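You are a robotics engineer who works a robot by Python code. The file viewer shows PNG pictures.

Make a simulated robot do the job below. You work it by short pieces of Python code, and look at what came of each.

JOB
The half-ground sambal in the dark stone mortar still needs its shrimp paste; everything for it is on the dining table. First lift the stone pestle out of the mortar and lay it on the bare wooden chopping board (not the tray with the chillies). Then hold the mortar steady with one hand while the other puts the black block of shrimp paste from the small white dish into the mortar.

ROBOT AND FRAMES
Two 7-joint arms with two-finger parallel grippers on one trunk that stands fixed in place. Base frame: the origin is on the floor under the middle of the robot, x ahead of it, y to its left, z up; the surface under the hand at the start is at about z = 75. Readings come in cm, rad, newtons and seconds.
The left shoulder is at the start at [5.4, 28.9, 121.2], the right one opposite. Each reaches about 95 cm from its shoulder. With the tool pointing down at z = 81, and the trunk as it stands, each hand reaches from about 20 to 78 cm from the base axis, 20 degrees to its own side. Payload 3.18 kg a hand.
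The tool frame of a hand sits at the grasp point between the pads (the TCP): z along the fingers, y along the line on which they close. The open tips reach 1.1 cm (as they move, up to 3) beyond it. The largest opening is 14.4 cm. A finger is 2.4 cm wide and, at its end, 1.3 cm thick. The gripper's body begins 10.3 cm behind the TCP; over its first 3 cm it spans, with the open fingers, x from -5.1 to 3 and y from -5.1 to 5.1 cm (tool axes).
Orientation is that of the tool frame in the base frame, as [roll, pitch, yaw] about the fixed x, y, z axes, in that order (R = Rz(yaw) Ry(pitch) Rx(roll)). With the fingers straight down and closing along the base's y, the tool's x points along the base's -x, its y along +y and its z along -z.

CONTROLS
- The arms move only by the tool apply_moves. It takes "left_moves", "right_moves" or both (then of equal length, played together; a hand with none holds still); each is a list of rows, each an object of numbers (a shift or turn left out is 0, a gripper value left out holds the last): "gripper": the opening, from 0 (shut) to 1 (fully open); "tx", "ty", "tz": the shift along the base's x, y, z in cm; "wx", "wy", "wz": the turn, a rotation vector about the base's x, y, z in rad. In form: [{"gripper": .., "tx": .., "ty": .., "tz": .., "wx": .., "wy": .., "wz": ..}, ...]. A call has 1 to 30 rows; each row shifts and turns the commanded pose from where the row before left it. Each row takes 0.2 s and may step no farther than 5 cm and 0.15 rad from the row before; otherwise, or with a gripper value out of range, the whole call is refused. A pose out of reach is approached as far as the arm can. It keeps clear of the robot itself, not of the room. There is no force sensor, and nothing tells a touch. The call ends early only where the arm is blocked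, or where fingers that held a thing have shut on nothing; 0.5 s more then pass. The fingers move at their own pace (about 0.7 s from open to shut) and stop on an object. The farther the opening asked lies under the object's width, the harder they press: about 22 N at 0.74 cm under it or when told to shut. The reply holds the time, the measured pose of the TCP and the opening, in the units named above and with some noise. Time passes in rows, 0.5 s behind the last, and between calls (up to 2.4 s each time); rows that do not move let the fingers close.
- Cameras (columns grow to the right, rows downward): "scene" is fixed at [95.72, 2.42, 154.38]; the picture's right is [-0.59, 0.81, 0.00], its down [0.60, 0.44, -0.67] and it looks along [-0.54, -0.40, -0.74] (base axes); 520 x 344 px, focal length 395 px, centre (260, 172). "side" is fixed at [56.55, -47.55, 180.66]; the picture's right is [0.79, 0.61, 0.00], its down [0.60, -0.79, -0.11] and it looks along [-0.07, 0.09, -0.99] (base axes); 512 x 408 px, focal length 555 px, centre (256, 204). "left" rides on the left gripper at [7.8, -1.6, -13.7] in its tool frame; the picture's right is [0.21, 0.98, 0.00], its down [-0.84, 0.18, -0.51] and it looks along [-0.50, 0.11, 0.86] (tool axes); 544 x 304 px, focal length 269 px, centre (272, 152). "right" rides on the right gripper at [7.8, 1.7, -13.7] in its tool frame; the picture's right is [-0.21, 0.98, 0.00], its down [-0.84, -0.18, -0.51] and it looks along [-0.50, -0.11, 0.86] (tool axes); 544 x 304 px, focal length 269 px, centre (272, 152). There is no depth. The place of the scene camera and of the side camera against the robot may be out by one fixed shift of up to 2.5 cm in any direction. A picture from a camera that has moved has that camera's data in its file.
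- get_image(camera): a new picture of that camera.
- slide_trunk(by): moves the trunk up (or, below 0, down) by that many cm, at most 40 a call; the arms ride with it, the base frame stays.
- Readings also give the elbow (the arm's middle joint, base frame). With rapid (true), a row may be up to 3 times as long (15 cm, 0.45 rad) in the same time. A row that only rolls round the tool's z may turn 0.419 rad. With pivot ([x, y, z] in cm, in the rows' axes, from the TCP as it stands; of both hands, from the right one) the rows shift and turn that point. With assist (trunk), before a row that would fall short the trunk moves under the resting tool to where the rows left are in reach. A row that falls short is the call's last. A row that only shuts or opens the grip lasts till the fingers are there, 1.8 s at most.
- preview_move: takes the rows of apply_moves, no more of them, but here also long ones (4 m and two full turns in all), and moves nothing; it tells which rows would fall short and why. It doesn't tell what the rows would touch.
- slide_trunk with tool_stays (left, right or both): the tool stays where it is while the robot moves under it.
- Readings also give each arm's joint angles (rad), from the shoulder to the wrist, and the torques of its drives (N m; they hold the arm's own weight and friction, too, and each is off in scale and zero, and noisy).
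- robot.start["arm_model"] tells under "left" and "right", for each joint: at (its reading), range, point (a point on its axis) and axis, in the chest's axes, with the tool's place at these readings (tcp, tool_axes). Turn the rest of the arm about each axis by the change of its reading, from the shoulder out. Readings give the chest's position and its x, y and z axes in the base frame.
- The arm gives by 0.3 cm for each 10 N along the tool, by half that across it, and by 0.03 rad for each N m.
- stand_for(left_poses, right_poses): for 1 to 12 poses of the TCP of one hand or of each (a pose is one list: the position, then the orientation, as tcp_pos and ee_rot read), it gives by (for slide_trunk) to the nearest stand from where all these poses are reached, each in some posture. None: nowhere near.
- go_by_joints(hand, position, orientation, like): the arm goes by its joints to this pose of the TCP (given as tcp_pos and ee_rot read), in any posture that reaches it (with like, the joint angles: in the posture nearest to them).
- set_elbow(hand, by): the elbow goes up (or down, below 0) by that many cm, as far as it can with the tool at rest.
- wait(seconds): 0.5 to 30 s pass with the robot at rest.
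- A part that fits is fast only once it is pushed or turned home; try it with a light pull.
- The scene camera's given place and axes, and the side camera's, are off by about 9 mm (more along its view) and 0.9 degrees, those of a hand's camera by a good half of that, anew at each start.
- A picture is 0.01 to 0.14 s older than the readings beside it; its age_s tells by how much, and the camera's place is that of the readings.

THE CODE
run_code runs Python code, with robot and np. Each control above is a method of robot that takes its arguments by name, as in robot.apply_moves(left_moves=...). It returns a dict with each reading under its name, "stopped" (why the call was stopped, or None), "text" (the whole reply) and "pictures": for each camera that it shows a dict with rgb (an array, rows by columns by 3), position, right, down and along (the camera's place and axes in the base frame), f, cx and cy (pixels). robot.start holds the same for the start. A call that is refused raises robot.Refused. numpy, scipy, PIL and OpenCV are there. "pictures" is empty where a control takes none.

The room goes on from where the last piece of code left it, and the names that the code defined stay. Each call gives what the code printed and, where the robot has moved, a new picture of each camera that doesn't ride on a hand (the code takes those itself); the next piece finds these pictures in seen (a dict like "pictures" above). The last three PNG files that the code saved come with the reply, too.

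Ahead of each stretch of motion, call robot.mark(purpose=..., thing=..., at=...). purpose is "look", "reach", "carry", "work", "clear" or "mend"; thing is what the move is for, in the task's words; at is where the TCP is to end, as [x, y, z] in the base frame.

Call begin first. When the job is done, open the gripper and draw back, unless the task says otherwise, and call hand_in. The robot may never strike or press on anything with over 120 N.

Request:
begin()

```text
The code runs in /workdir/runs/start0.
time: 0.0
left_tcp_pos: [49.34, -4.3, 109.92]
left_ee_rot: [-3.141, -0.002, 3.141]
left_opening: 14.4
left_joint angles: [2.035, 0.052, -1.751, 1.442, -1.667, 1.798, -2.374]
left_joint torques: [23.23, 3.45, 10.11, -4.44, -0.04, -0.09, 0.05]
left_elbow: [38.44, 27.46, 136.47]
right_tcp_pos: [42.11, -54.19, 113.61]
right_ee_rot: [-3.141, -0.003, -3.141]
right_opening: 14.36
right_joint angles: [1.695, -0.246, 1.189, 1.822, 0.363, 2.512, 0.513]
right_joint torques: [23.24, -2.26, -11.33, -1.11, -0.23, 0.05, -0.18]
right_elbow: [41.09, -22.81, 126.17]
trunk travel left (down, up): [-29.2, 7.8]
chest position: [3.29, -0.05, 121.37]
chest axes: [[0.9998, 0.0, -0.0175], [0.0, 1.0, 0.0], [0.0175, 0.0, 0.9998]]
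at 0 s; pictures: scene, side
```

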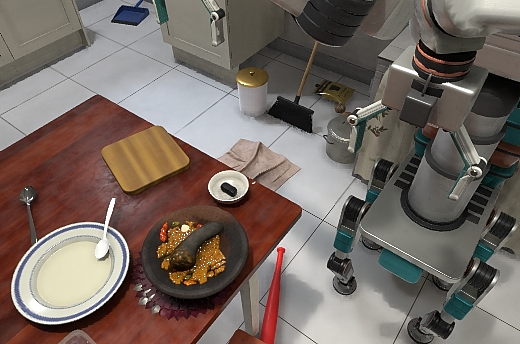

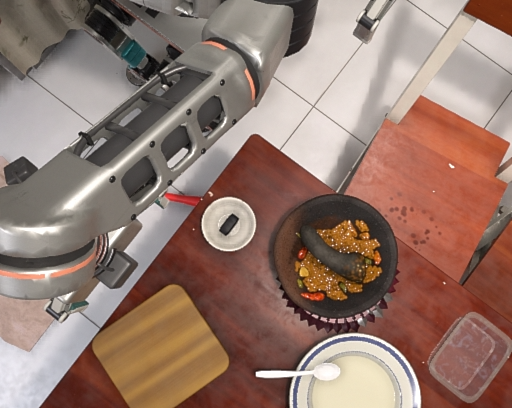

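```python
from PIL import Image
import json
print(robot.start.keys())
print(robot.start['arm_model'])
P={}
for c in ['scene','side','left','right']:
    r=robot.get_image(camera=c)
    P[c]=r['pictures'][c]
    print(c,{k:v for k,v in P[c].items() if k!='rgb'})
def save(p,name,box=None,s=3):
    im=Image.fromarray(np.asarray(p['rgb']).astype('uint8'))
    if box: im=im.crop(box)
    im=im.resize((int(im.width*s),int(im.height*s)),Image.BICUBIC); im.save(name)
save(P['scene'],'a.png',s=3); save(P['side'],'b.png',s=3)
im=np.vstack([P['left']['rgb'],P['right']['rgb']]); save({'rgb':im},'c.png',s=2)
```

```text
dict_keys(['stopped', 'text', 'time', 'left_tcp_pos', 'left_ee_rot', 'left_opening', 'left_joint angles', 'left_joint torques', 'left_elbow', 'right_tcp_pos', 'right_ee_rot', 'right_opening', 'right_joint angles', 'right_joint torques', 'right_elbow', 'trunk travel left (down, up)', 'chest position', 'chest axes', 'pictures', 'arm_model'])
{'left': {'at': [2.03558, 0.05306, -1.74987, 1.44182, -1.66749, 1.79699, -2.37417], 'range': [[-1.15192, 2.96706], [-0.40143, 2.56563], [-2.56563, 2.56563], [0.03491, 2.51327], [-2.86234, 2.86234], [-2.86234, 2.86234], [-3.00197, 3.00197]], 'point': [[2.0, 21.56, 0.0], [2.0, 28.86, 0.0], [11.75, 29.44, 4.89], [34.89, 27.71, 15.87], [40.19, 17.87, 16.48], [45.68, -4.24, 14.71], [45.78, -4.24, 9.22]], 'axis': [[0.0, -1.0, 0.0], [-0.4482, 0.0, 0.8939], [-0.8927, -0.0531, -0.4476], [0.4326, 0.178, -0.8839], [-0.2403, 0.9676, 0.0772], [0.5926, 0.6234, 0.5102], [-0.0174, 0.0006, 0.9999]], 'slides': [False, False, False, False, False, False, False], 'tcp': [46.12, -4.25, -10.38], 'tool_axes': [[-0.9999, 0.0003, -0.0174], [0.0003, 1.0, -0.0006], [0.0174, -0.0006, -0.9999]]}, 'right': {'at': [1.69384, -0.24592, 1.18927, 1.82177, 0.36338, 2.5124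, 0.5126], 'range': [[-1.15192, 2.96706], [-0.40143, 2.56563], [-2.56563, 2.56563], [0.03491, 2.51327], [-2.86234, 2.86234], [-2.86234, 2.86234], [-3.00197, 3.00197]], 'point': [[2.0, -21.56, 0.0], [2.0, -28.86, 0.0], [12.51, -26.2, 1.3], [37.6, -22.82, 5.58], [39.94, -32.8, 10.07], [38.42, -54.11, 18.18], [38.52, -54.11, 12.68]], 'axis': [[0.0, -1.0, 0.0], [0.1228, 0.0, -0.9924], [0.9626, 0.2434, 0.1191], [0.2039, -0.3612, -0.9099], [-0.0663, -0.9324, 0.3553], [0.4326, -0.755, -0.4929], [0.0165, -0.0003, -0.9999]], 'slides': [False, False, False, False, False, False, False], 'tcp': [38.84, -54.11, -6.91], 'tool_axes': [[-0.9999, 0.0005, -0.0165], [0.0005, 1.0, -0.0003], [0.0165, -0.0003, -0.9999]]}}
scene {'position': array([ 95.72,   2.42, 154.38]), 'right': array([-0.5886,  0.8084,  0.    ]), 'down': array([ 0.5984,  0.4357, -0.6724]), 'along': array([-0.5436, -0.3958, -0.7402]), 'f': 394.8, 'cx': 260.0, 'cy': 172.0, 'age_s': 0.052}
side {'position': array([ 56.55, -47.55, 180.66]), 'right': array([0.7938, 0.6081, 0.    ]), 'down': array([ 0.6044, -0.789 , -0.1107]), 'along': array([-0.0673,  0.0879, -0.9939]), 'f': 554.6, 'cx': 256.0, 'cy': 204.0, 'age_s': 0.06}
left {'position': array([ 41.45,  -5.77, 123.66]), 'right': array([-2.091e-01,  9.778e-01, -2.000e-04]), 'down': array([0.8426, 0.1803, 0.5075]), 'along': array([ 0.4963,  0.1059, -0.8617]), 'f': 268.9, 'cx': 272.0, 'cy': 152.0, 'age_s': 0.046}
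right {'position': array([ 34.31, -52.35, 127.21]), 'right': array([ 2.101e-01,  9.777e-01, -3.000e-04]), 'down': array([ 0.8425, -0.181 ,  0.5075]), 'along': array([ 0.4961, -0.1069, -0.8617]), 'f': 268.9, 'cx': 272.0, 'cy': 152.0, 'age_s': 0.046}
at 0 s; pictures: a.png, b.png, c.png
```

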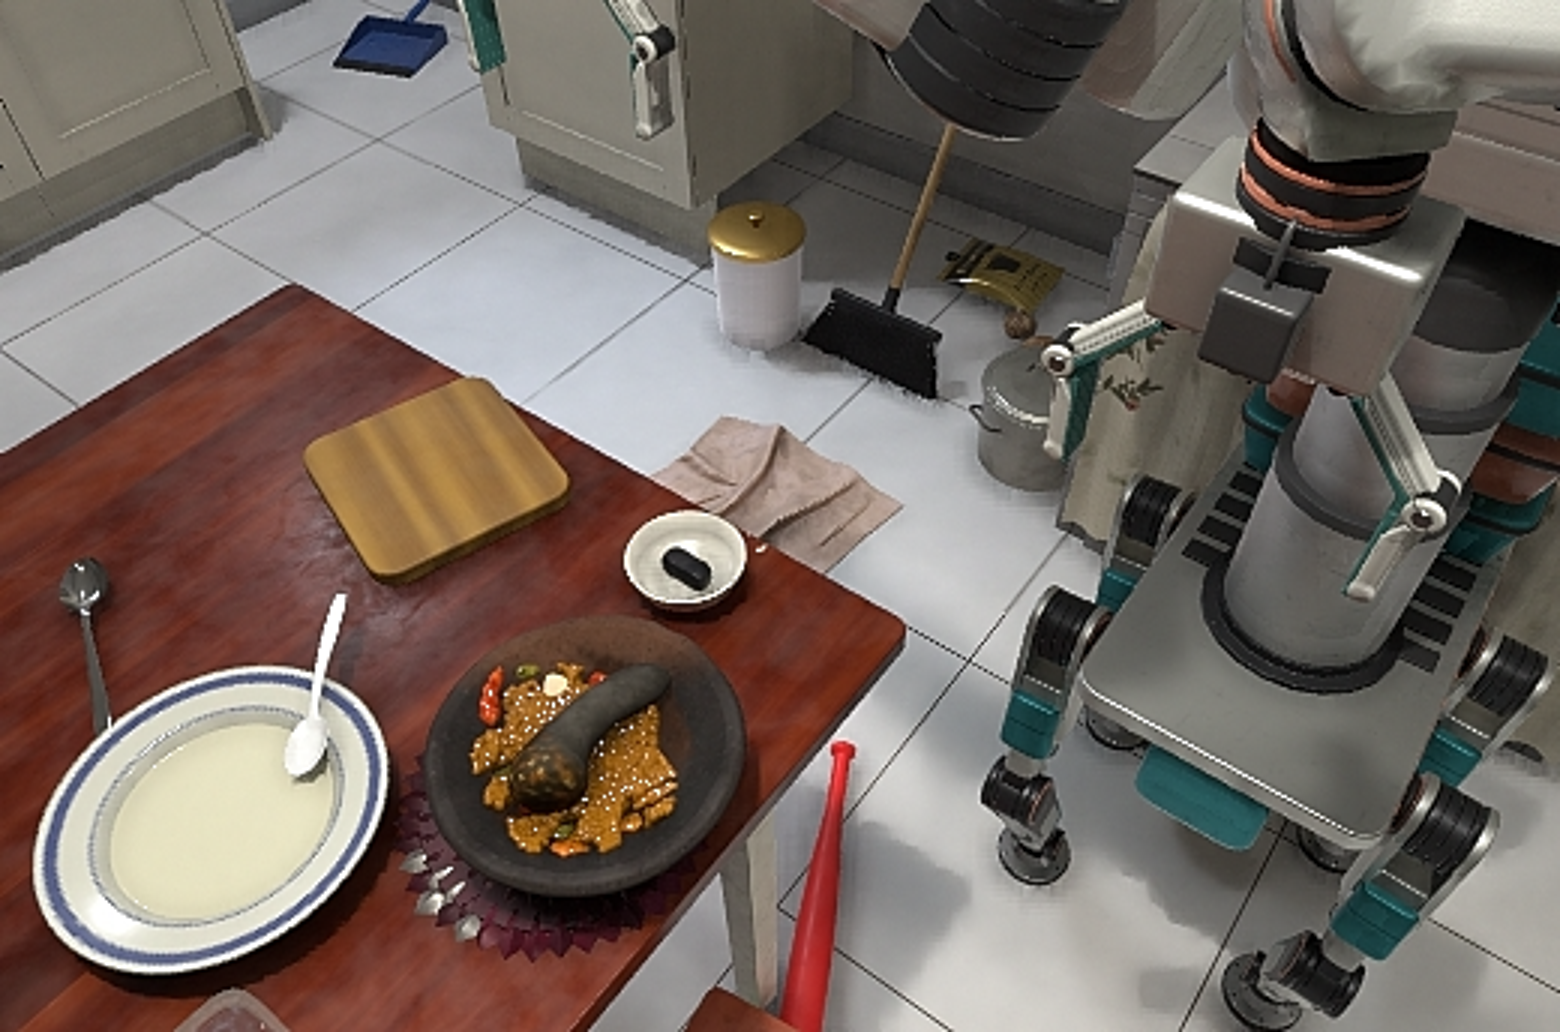

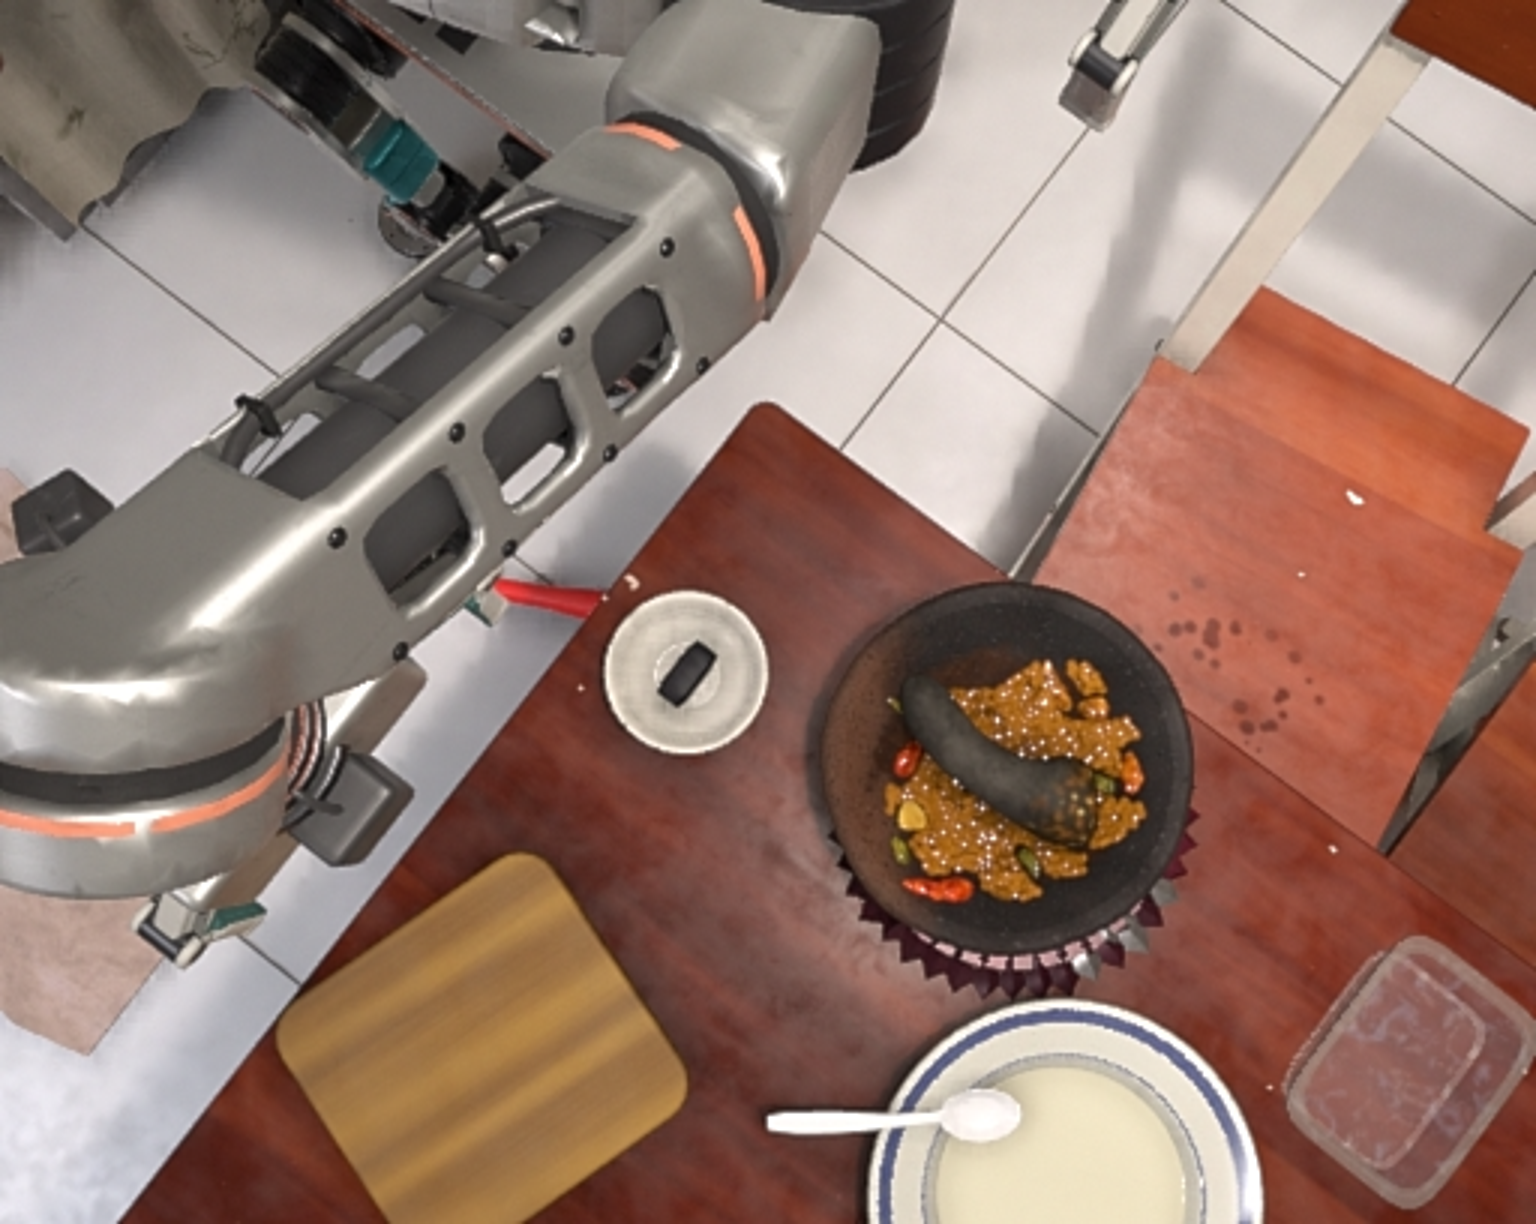

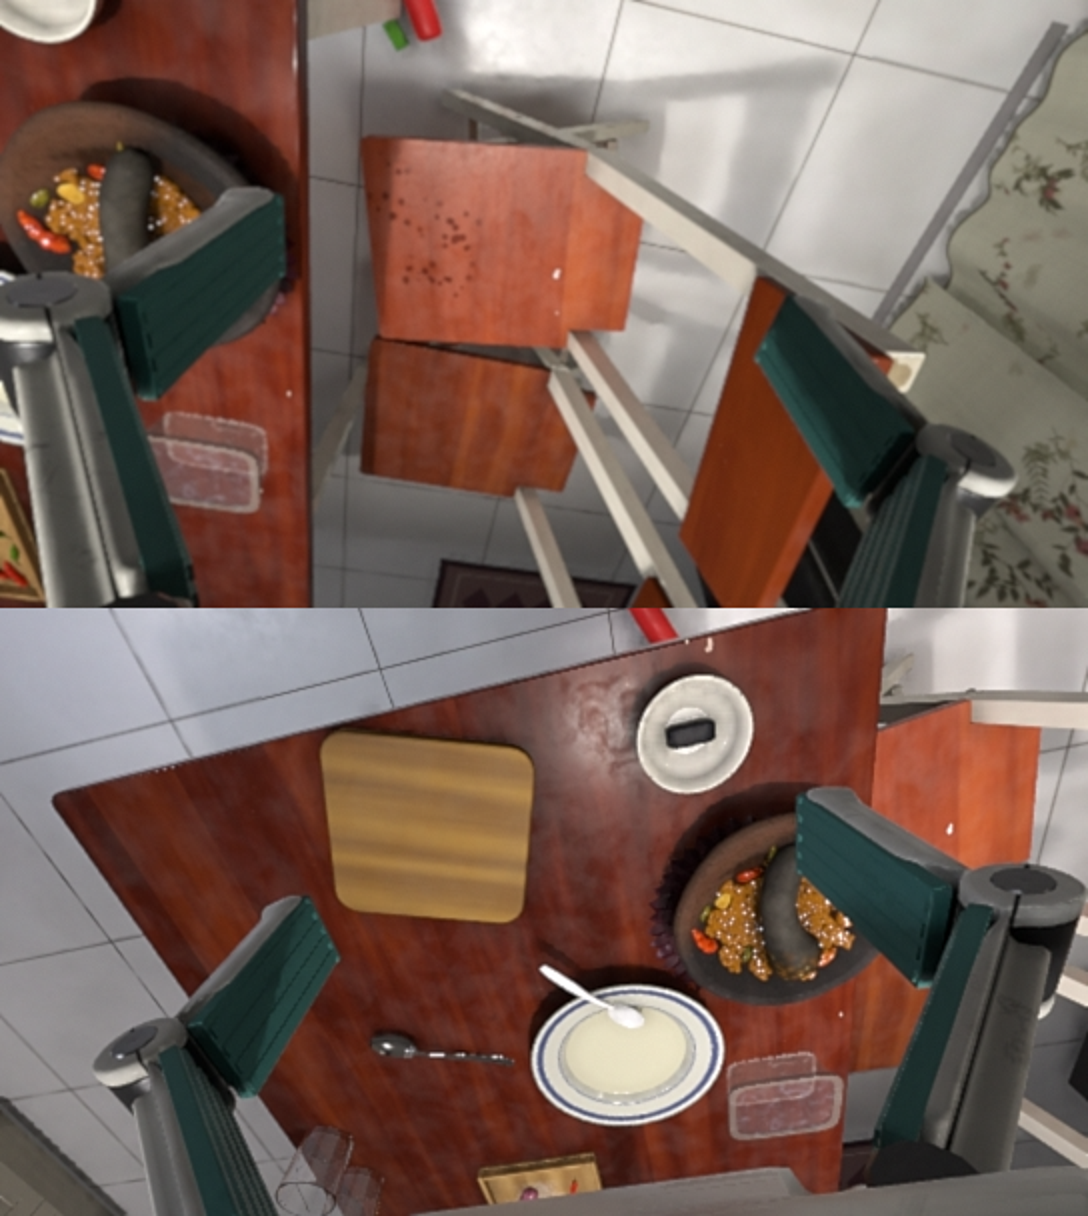

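```python
from PIL import ImageDraw
def ray(p,u,v):
    d=np.array(p['along'])+(u-p['cx'])/p['f']*np.array(p['right'])+(v-p['cy'])/p['f']*np.array(p['down'])
    return np.array(p['position'],float),d/np.linalg.norm(d)
def onz(p,u,v,z):
    o,d=ray(p,u,v); return o+d*(z-o[2])/d[2]
def tri(*obs):
    A=np.zeros((3,3));b=np.zeros(3);rs=[]
    for p,u,v in obs:
        o,d=ray(p,u,v);M=np.eye(3)-np.outer(d,d);A+=M;b+=M@o;rs.append((M,o))
    x=np.linalg.solve(A,b)
    return x.round(2),[round(float(np.linalg.norm(M@(x-o))),2) for M,o in rs]
def proj(p,X):
    d=np.array(X,float)-np.array(p['position'])
    z=d@np.array(p['along'])
    return np.stack([p['cx']+p['f']*(d@np.array(p['right']))/z,p['cy']+p['f']*(d@np.array(p['down']))/z],-1)
def crop(p,box,s=8,grid=10,gain=1.0):
    a=np.asarray(p['rgb']).astype(float)
    a=255*(a/255)**(1/gain)
    im=Image.fromarray(a.clip(0,255).astype('uint8')).crop(box)
    im=im.resize((im.width*s,im.height*s),Image.BICUBIC)
    d=ImageDraw.Draw(im)
    if grid:
        for u in range(-(-box[0]//grid)*grid,box[2],grid):
            d.line([((u-box[0])*s,0),((u-box[0])*s,8)],fill='yellow'); d.text(((u-box[0])*s+2,8),str(u),fill='yellow')
            for v in range(-(-box[1]//grid)*grid,box[3],grid):
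                x,y=(u-box[0])*s,(v-box[1])*s
                d.ellipse([x-1,y-1,x+1,y+1],fill='cyan')
        for v in range(-(-box[1]//grid)*grid,box[3],grid):
            d.line([(0,(v-box[1])*s),(8,(v-box[1])*s)],fill='yellow'); d.text((9,(v-box[1])*s),str(v),fill='yellow')
    return im
def avg(c,n=6):
    ps=[robot.get_image(camera=c)['pictures'][c] for i in range(n)]
    p=dict(ps[-1]); p['rgb']=np.mean([np.asarray(q['rgb'],float) for q in ps],0)
    for k in ['position','right','down','along']: p[k]=np.mean([q[k] for q in ps],0)
    return p
P0={c:avg(c) for c in ['scene','side','left','right']}
crop(P0['scene'],(125,160,265,325),7,gain=1.4).save('a.png')
crop(P0['side'],(190,180,410,340),6,gain=1.4).save('b.png')
crop(P0['right'],(305,20,455,210),6,gain=1.4).save('c.png')
```

```text
at 0 s; pictures: a.png, b.png, c.png
```

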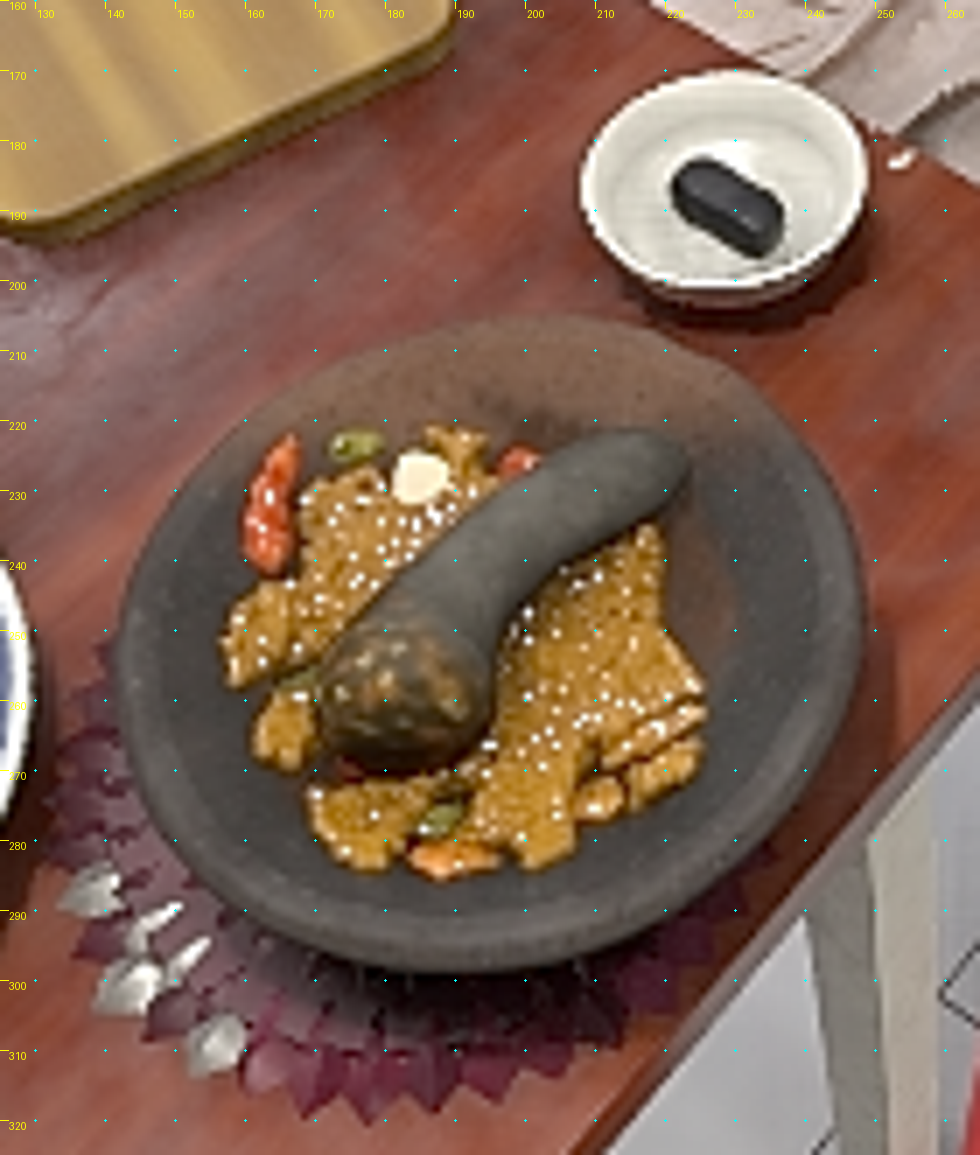

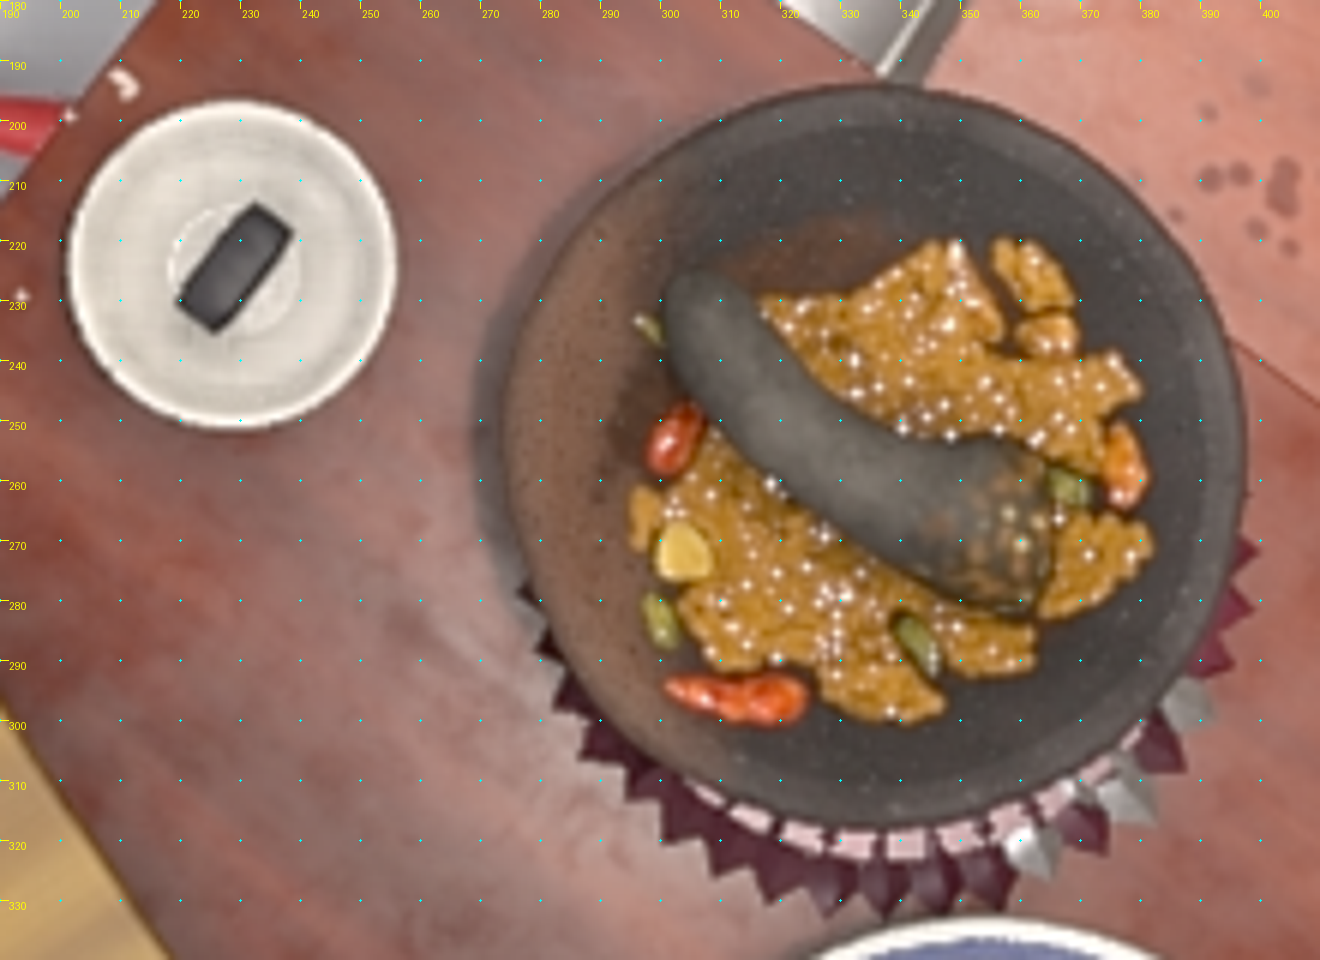

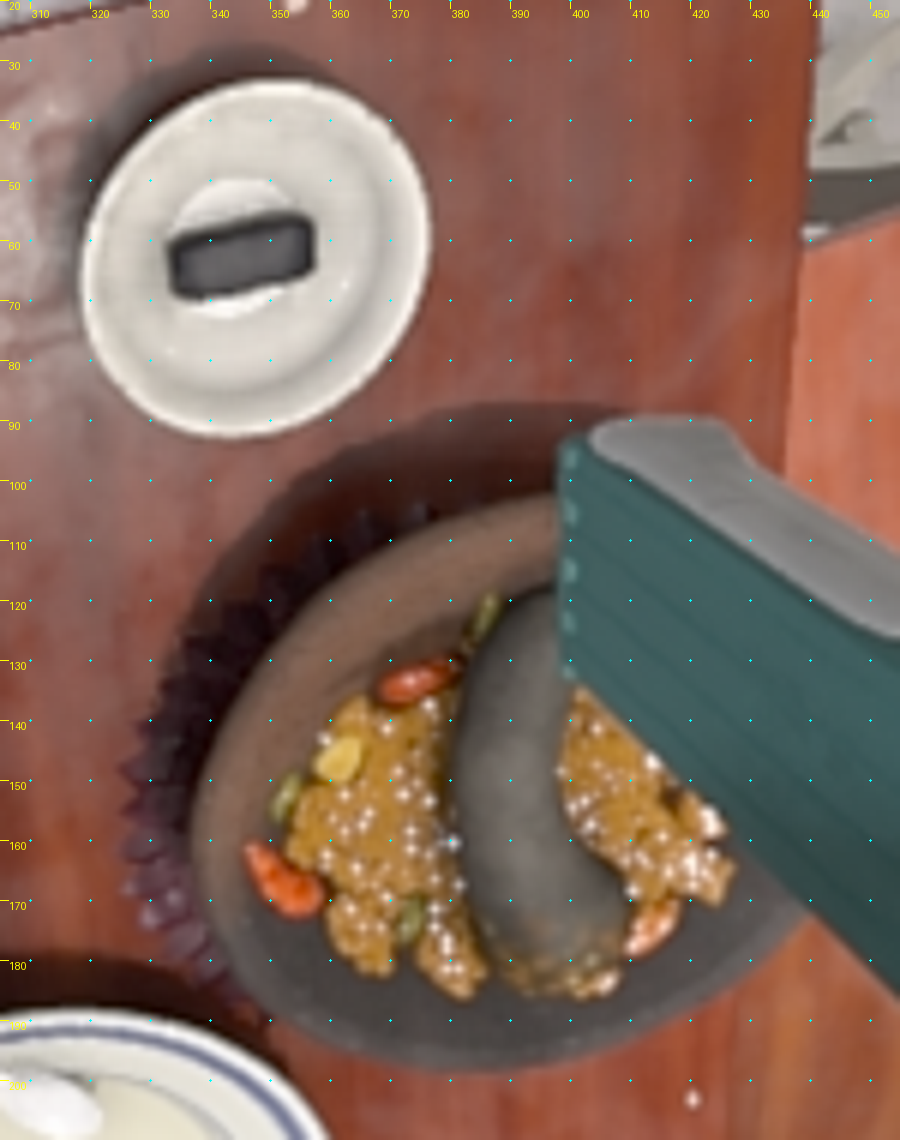

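```python
crop(P0['left'],(0,0,165,215),6,gain=1.4).save('a.png')
crop(P0['right'],(15,0,375,240),4,grid=20,gain=1.2).save('b.png')
crop(P0['scene'],(0,85,320,344),5,grid=20,gain=1.2).save('c.png')
S,D,L,Rr=P0['scene'],P0['side'],P0['left'],P0['right']
print('block',tri((S,229,189),(D,229,224.5)),tri((S,229,189),(Rr,345,62.5)),tri((D,229,224.5),(Rr,345,62.5)))
print('garlic',tri((S,185,228),(D,304,272)),tri((S,185,228),(Rr,361.5,146.5)),tri((D,304,272),(Rr,361.5,146.5)))
```

```text
block (array([ 47.09, -43.97,  74.14]), [0.71, 0.71]) (array([ 47.88, -41.85,  76.68]), [0.3, 0.3]) (array([ 47.47, -43.44,  79.68]), [1.31, 1.31])
garlic (array([ 64.  , -42.82,  77.26]), [0.38, 0.38]) (array([ 64.5 , -40.64,  79.83]), [0.51, 0.51]) (array([ 63.5 , -41.98,  81.57]), [1.35, 1.35])
at 0 s; pictures: a.png, b.png, c.png
```

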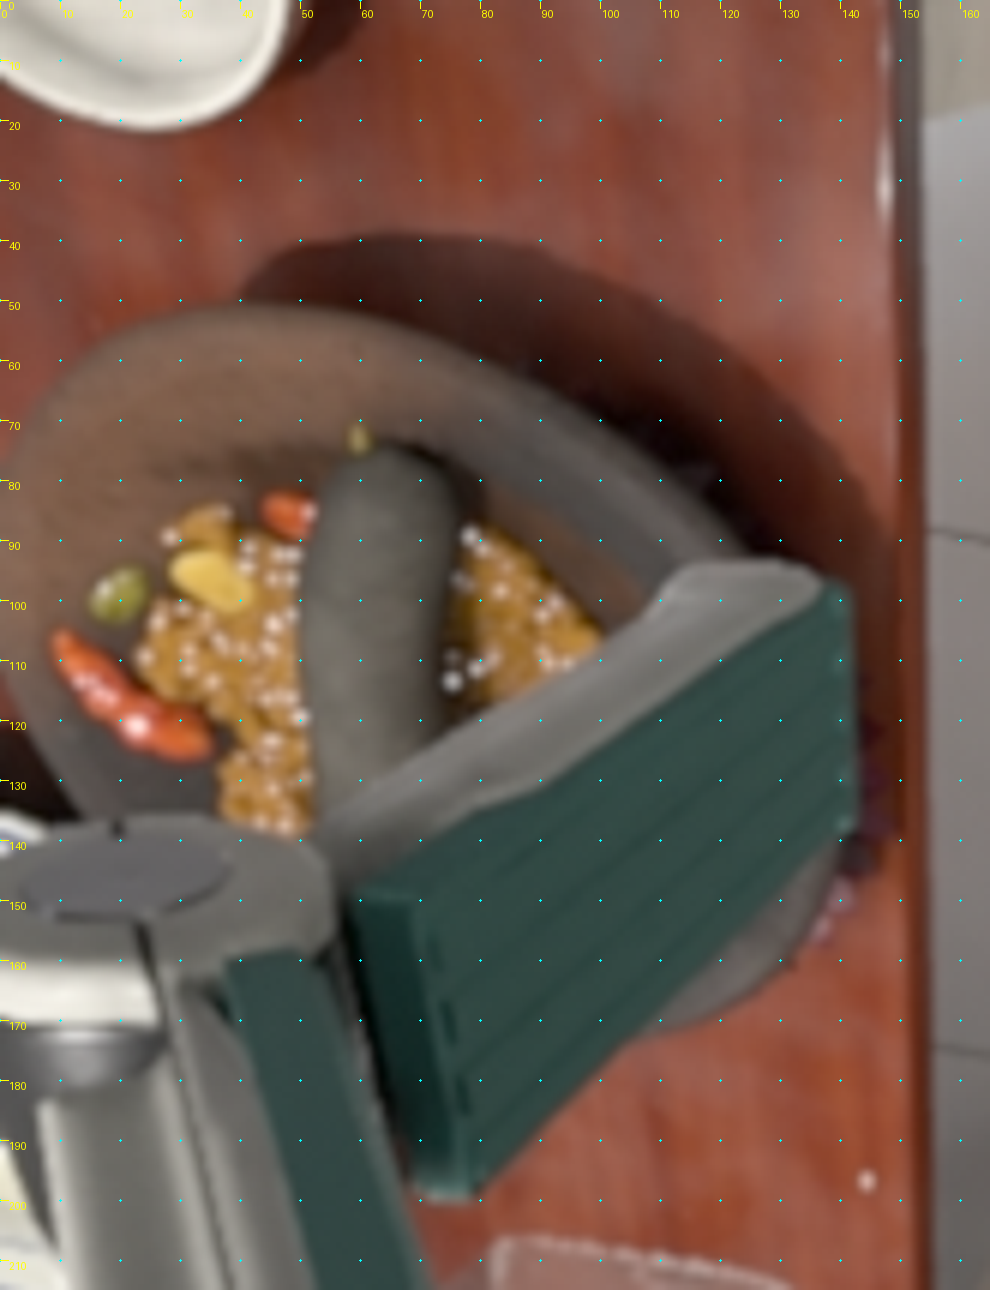

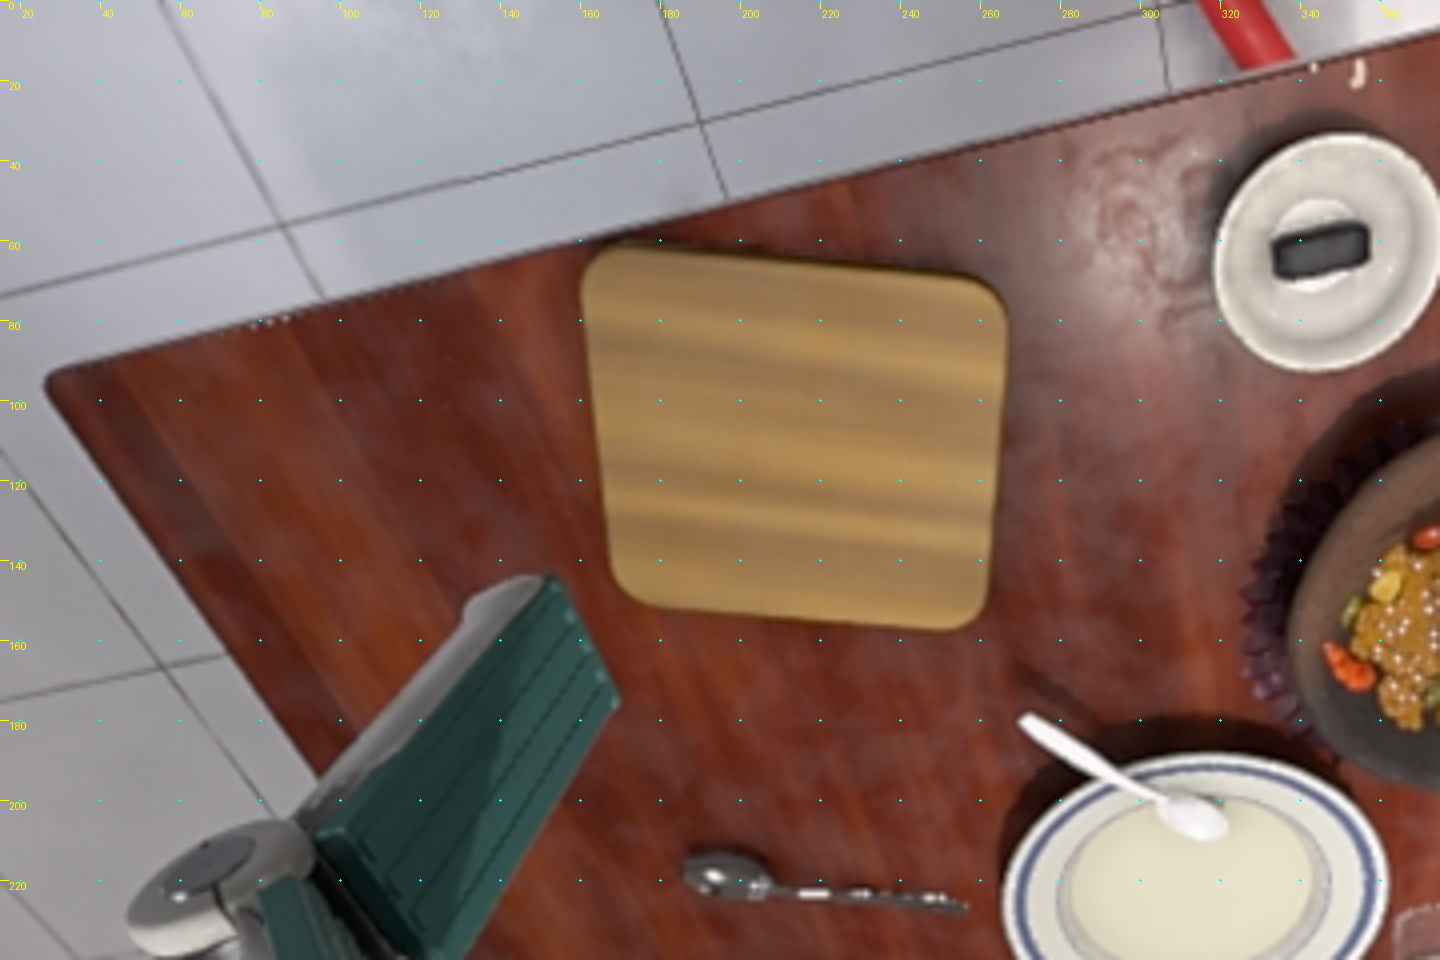

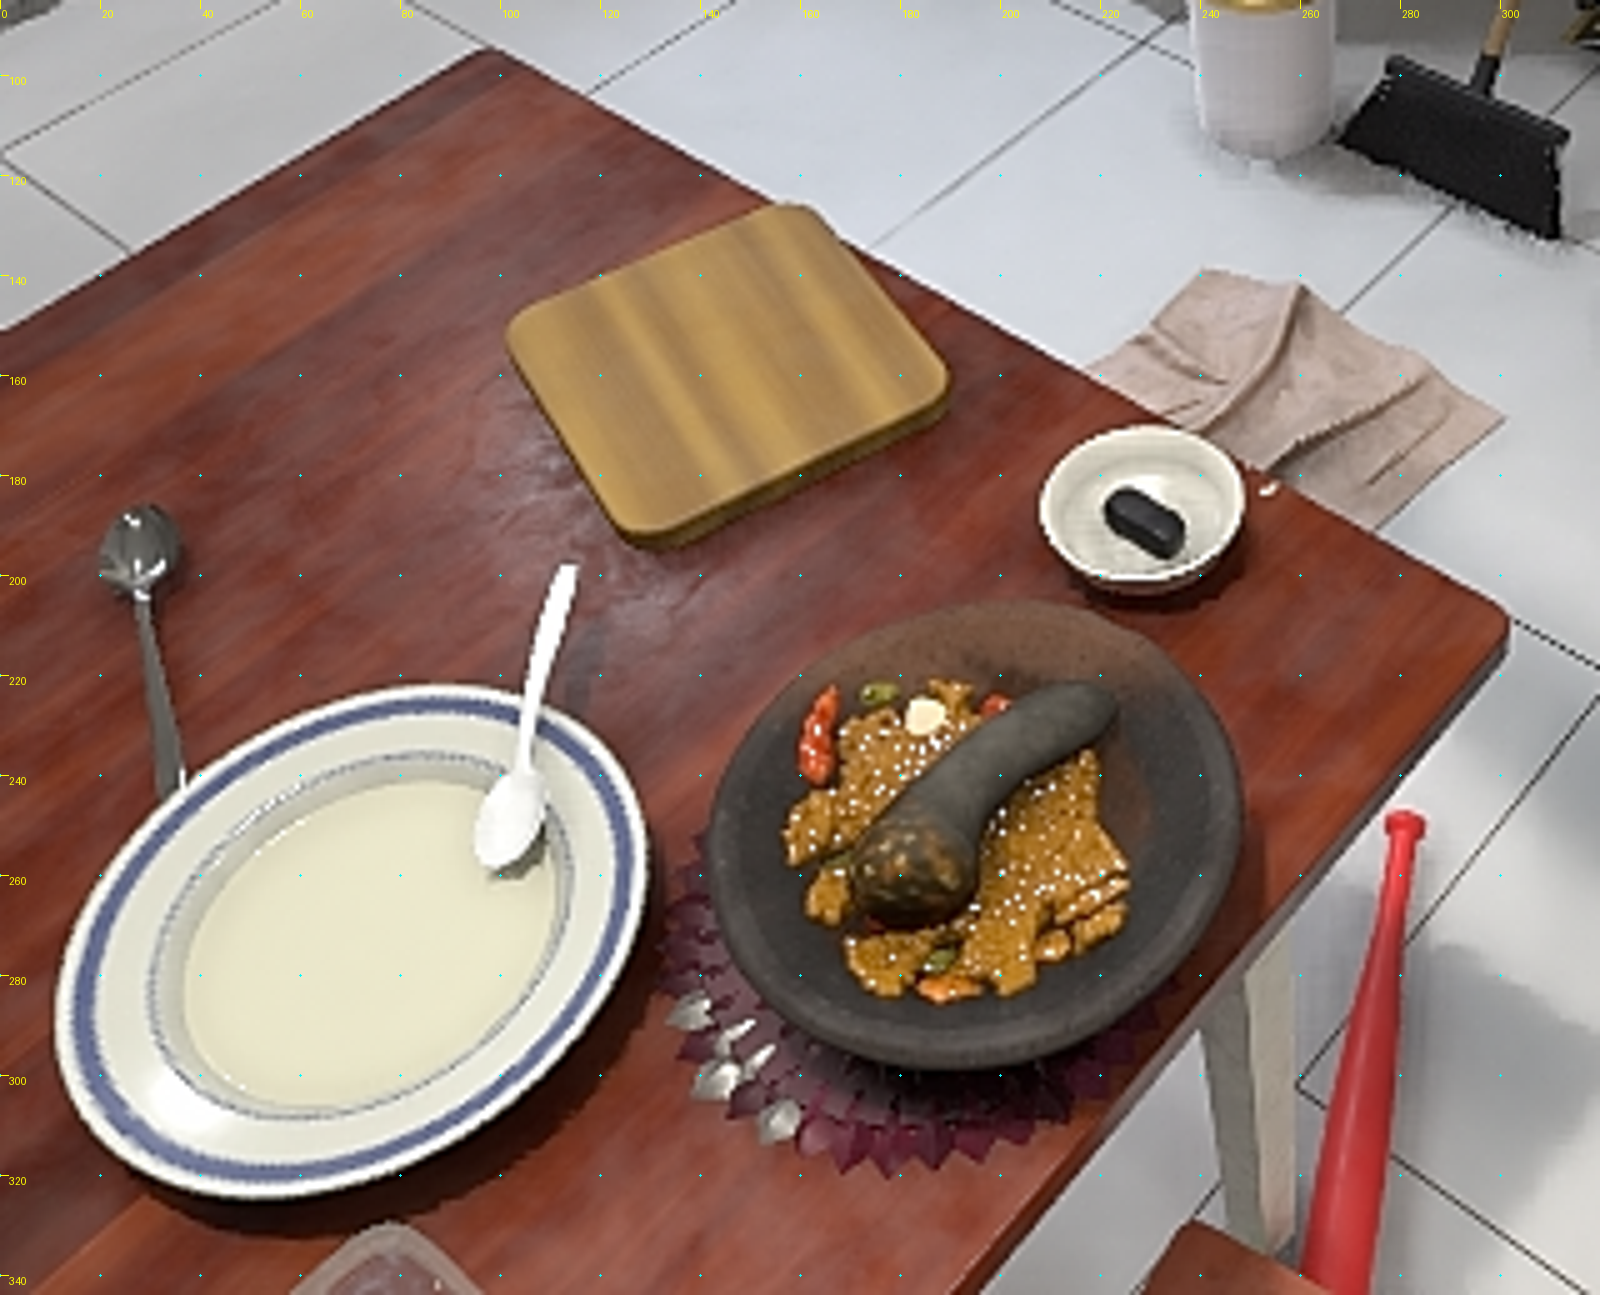

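```python
from scipy.spatial.transform import Rotation as Rot
from scipy.optimize import least_squares
for n,p,pts in [('S',S,[(1,114.7),(259.5,302),(323,220.5),(68.7,78.3),(176,66.7)]),('R',Rr,[(190,30.5),(85.5,56.5),(55,166.5)]),('D',D,[(313.5,107)]),('L',L,[(427.5,26.5),(173,91)])]:
    for q in pts: print(n,q,onz(p,*q,0).round(1))
st=robot.start
def Rm(e): return Rot.from_euler('xyz',e).as_matrix()
for h,p in [('right',Rr),('left',L)]:
    R_=Rm(st[h+'_ee_rot']);t=np.array(st[h+'_tcp_pos'])
    for x in (-1.2,1.2):
        for y in (-7.2,7.2):
            print(h,x,y,proj(p,t+R_@np.array([x,y,1.1])).round(1))
crop(P0['side'],(240,0,512,300),5,grid=20,gain=1.2).save('a.png')
crop(P0['side'],(0,180,300,408),5,grid=20,gain=1.2).save('b.png')
crop(P0['left'],(160,0,480,280),4,grid=20,gain=1.2).save('c.png')
```

```text
S (1, 114.7) [  37.  -235.3    0. ]
S (259.5, 302) [ 40.2 -38.3   0. ]
S (323, 220.5) [-10.1 -37.6   0. ]
S (68.7, 78.3) [ -10.7 -234.5    0. ]
S (176, 66.7) [ -63.4 -185.9    0. ]
R (190, 30.5) [ 40.3 -90.   -0. ]
R (85.5, 56.5) [  40.6 -140.4    0. ]
R (55, 166.5) [  91.  -190.5    0. ]
D (313.5, 107) [39.7  6.   0. ]
L (427.5, 26.5) [39.4 60.3  0. ]
L (173, 91) [ 89.8 -43.1   0. ]
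right -1.2 -7.2 [168.8 178.1]
right -1.2 7.2 [387.8 138.1]
right 1.2 -7.2 [153.5 147.9]
right 1.2 7.2 [388.  101.7]
left -1.2 -7.2 [151.1 137.3]
left -1.2 7.2 [369.1 176.9]
left 1.2 -7.2 [150.5 101.2]
left 1.2 7.2 [383.8 146.8]
at 0 s; pictures: a.png, b.png, c.png
```

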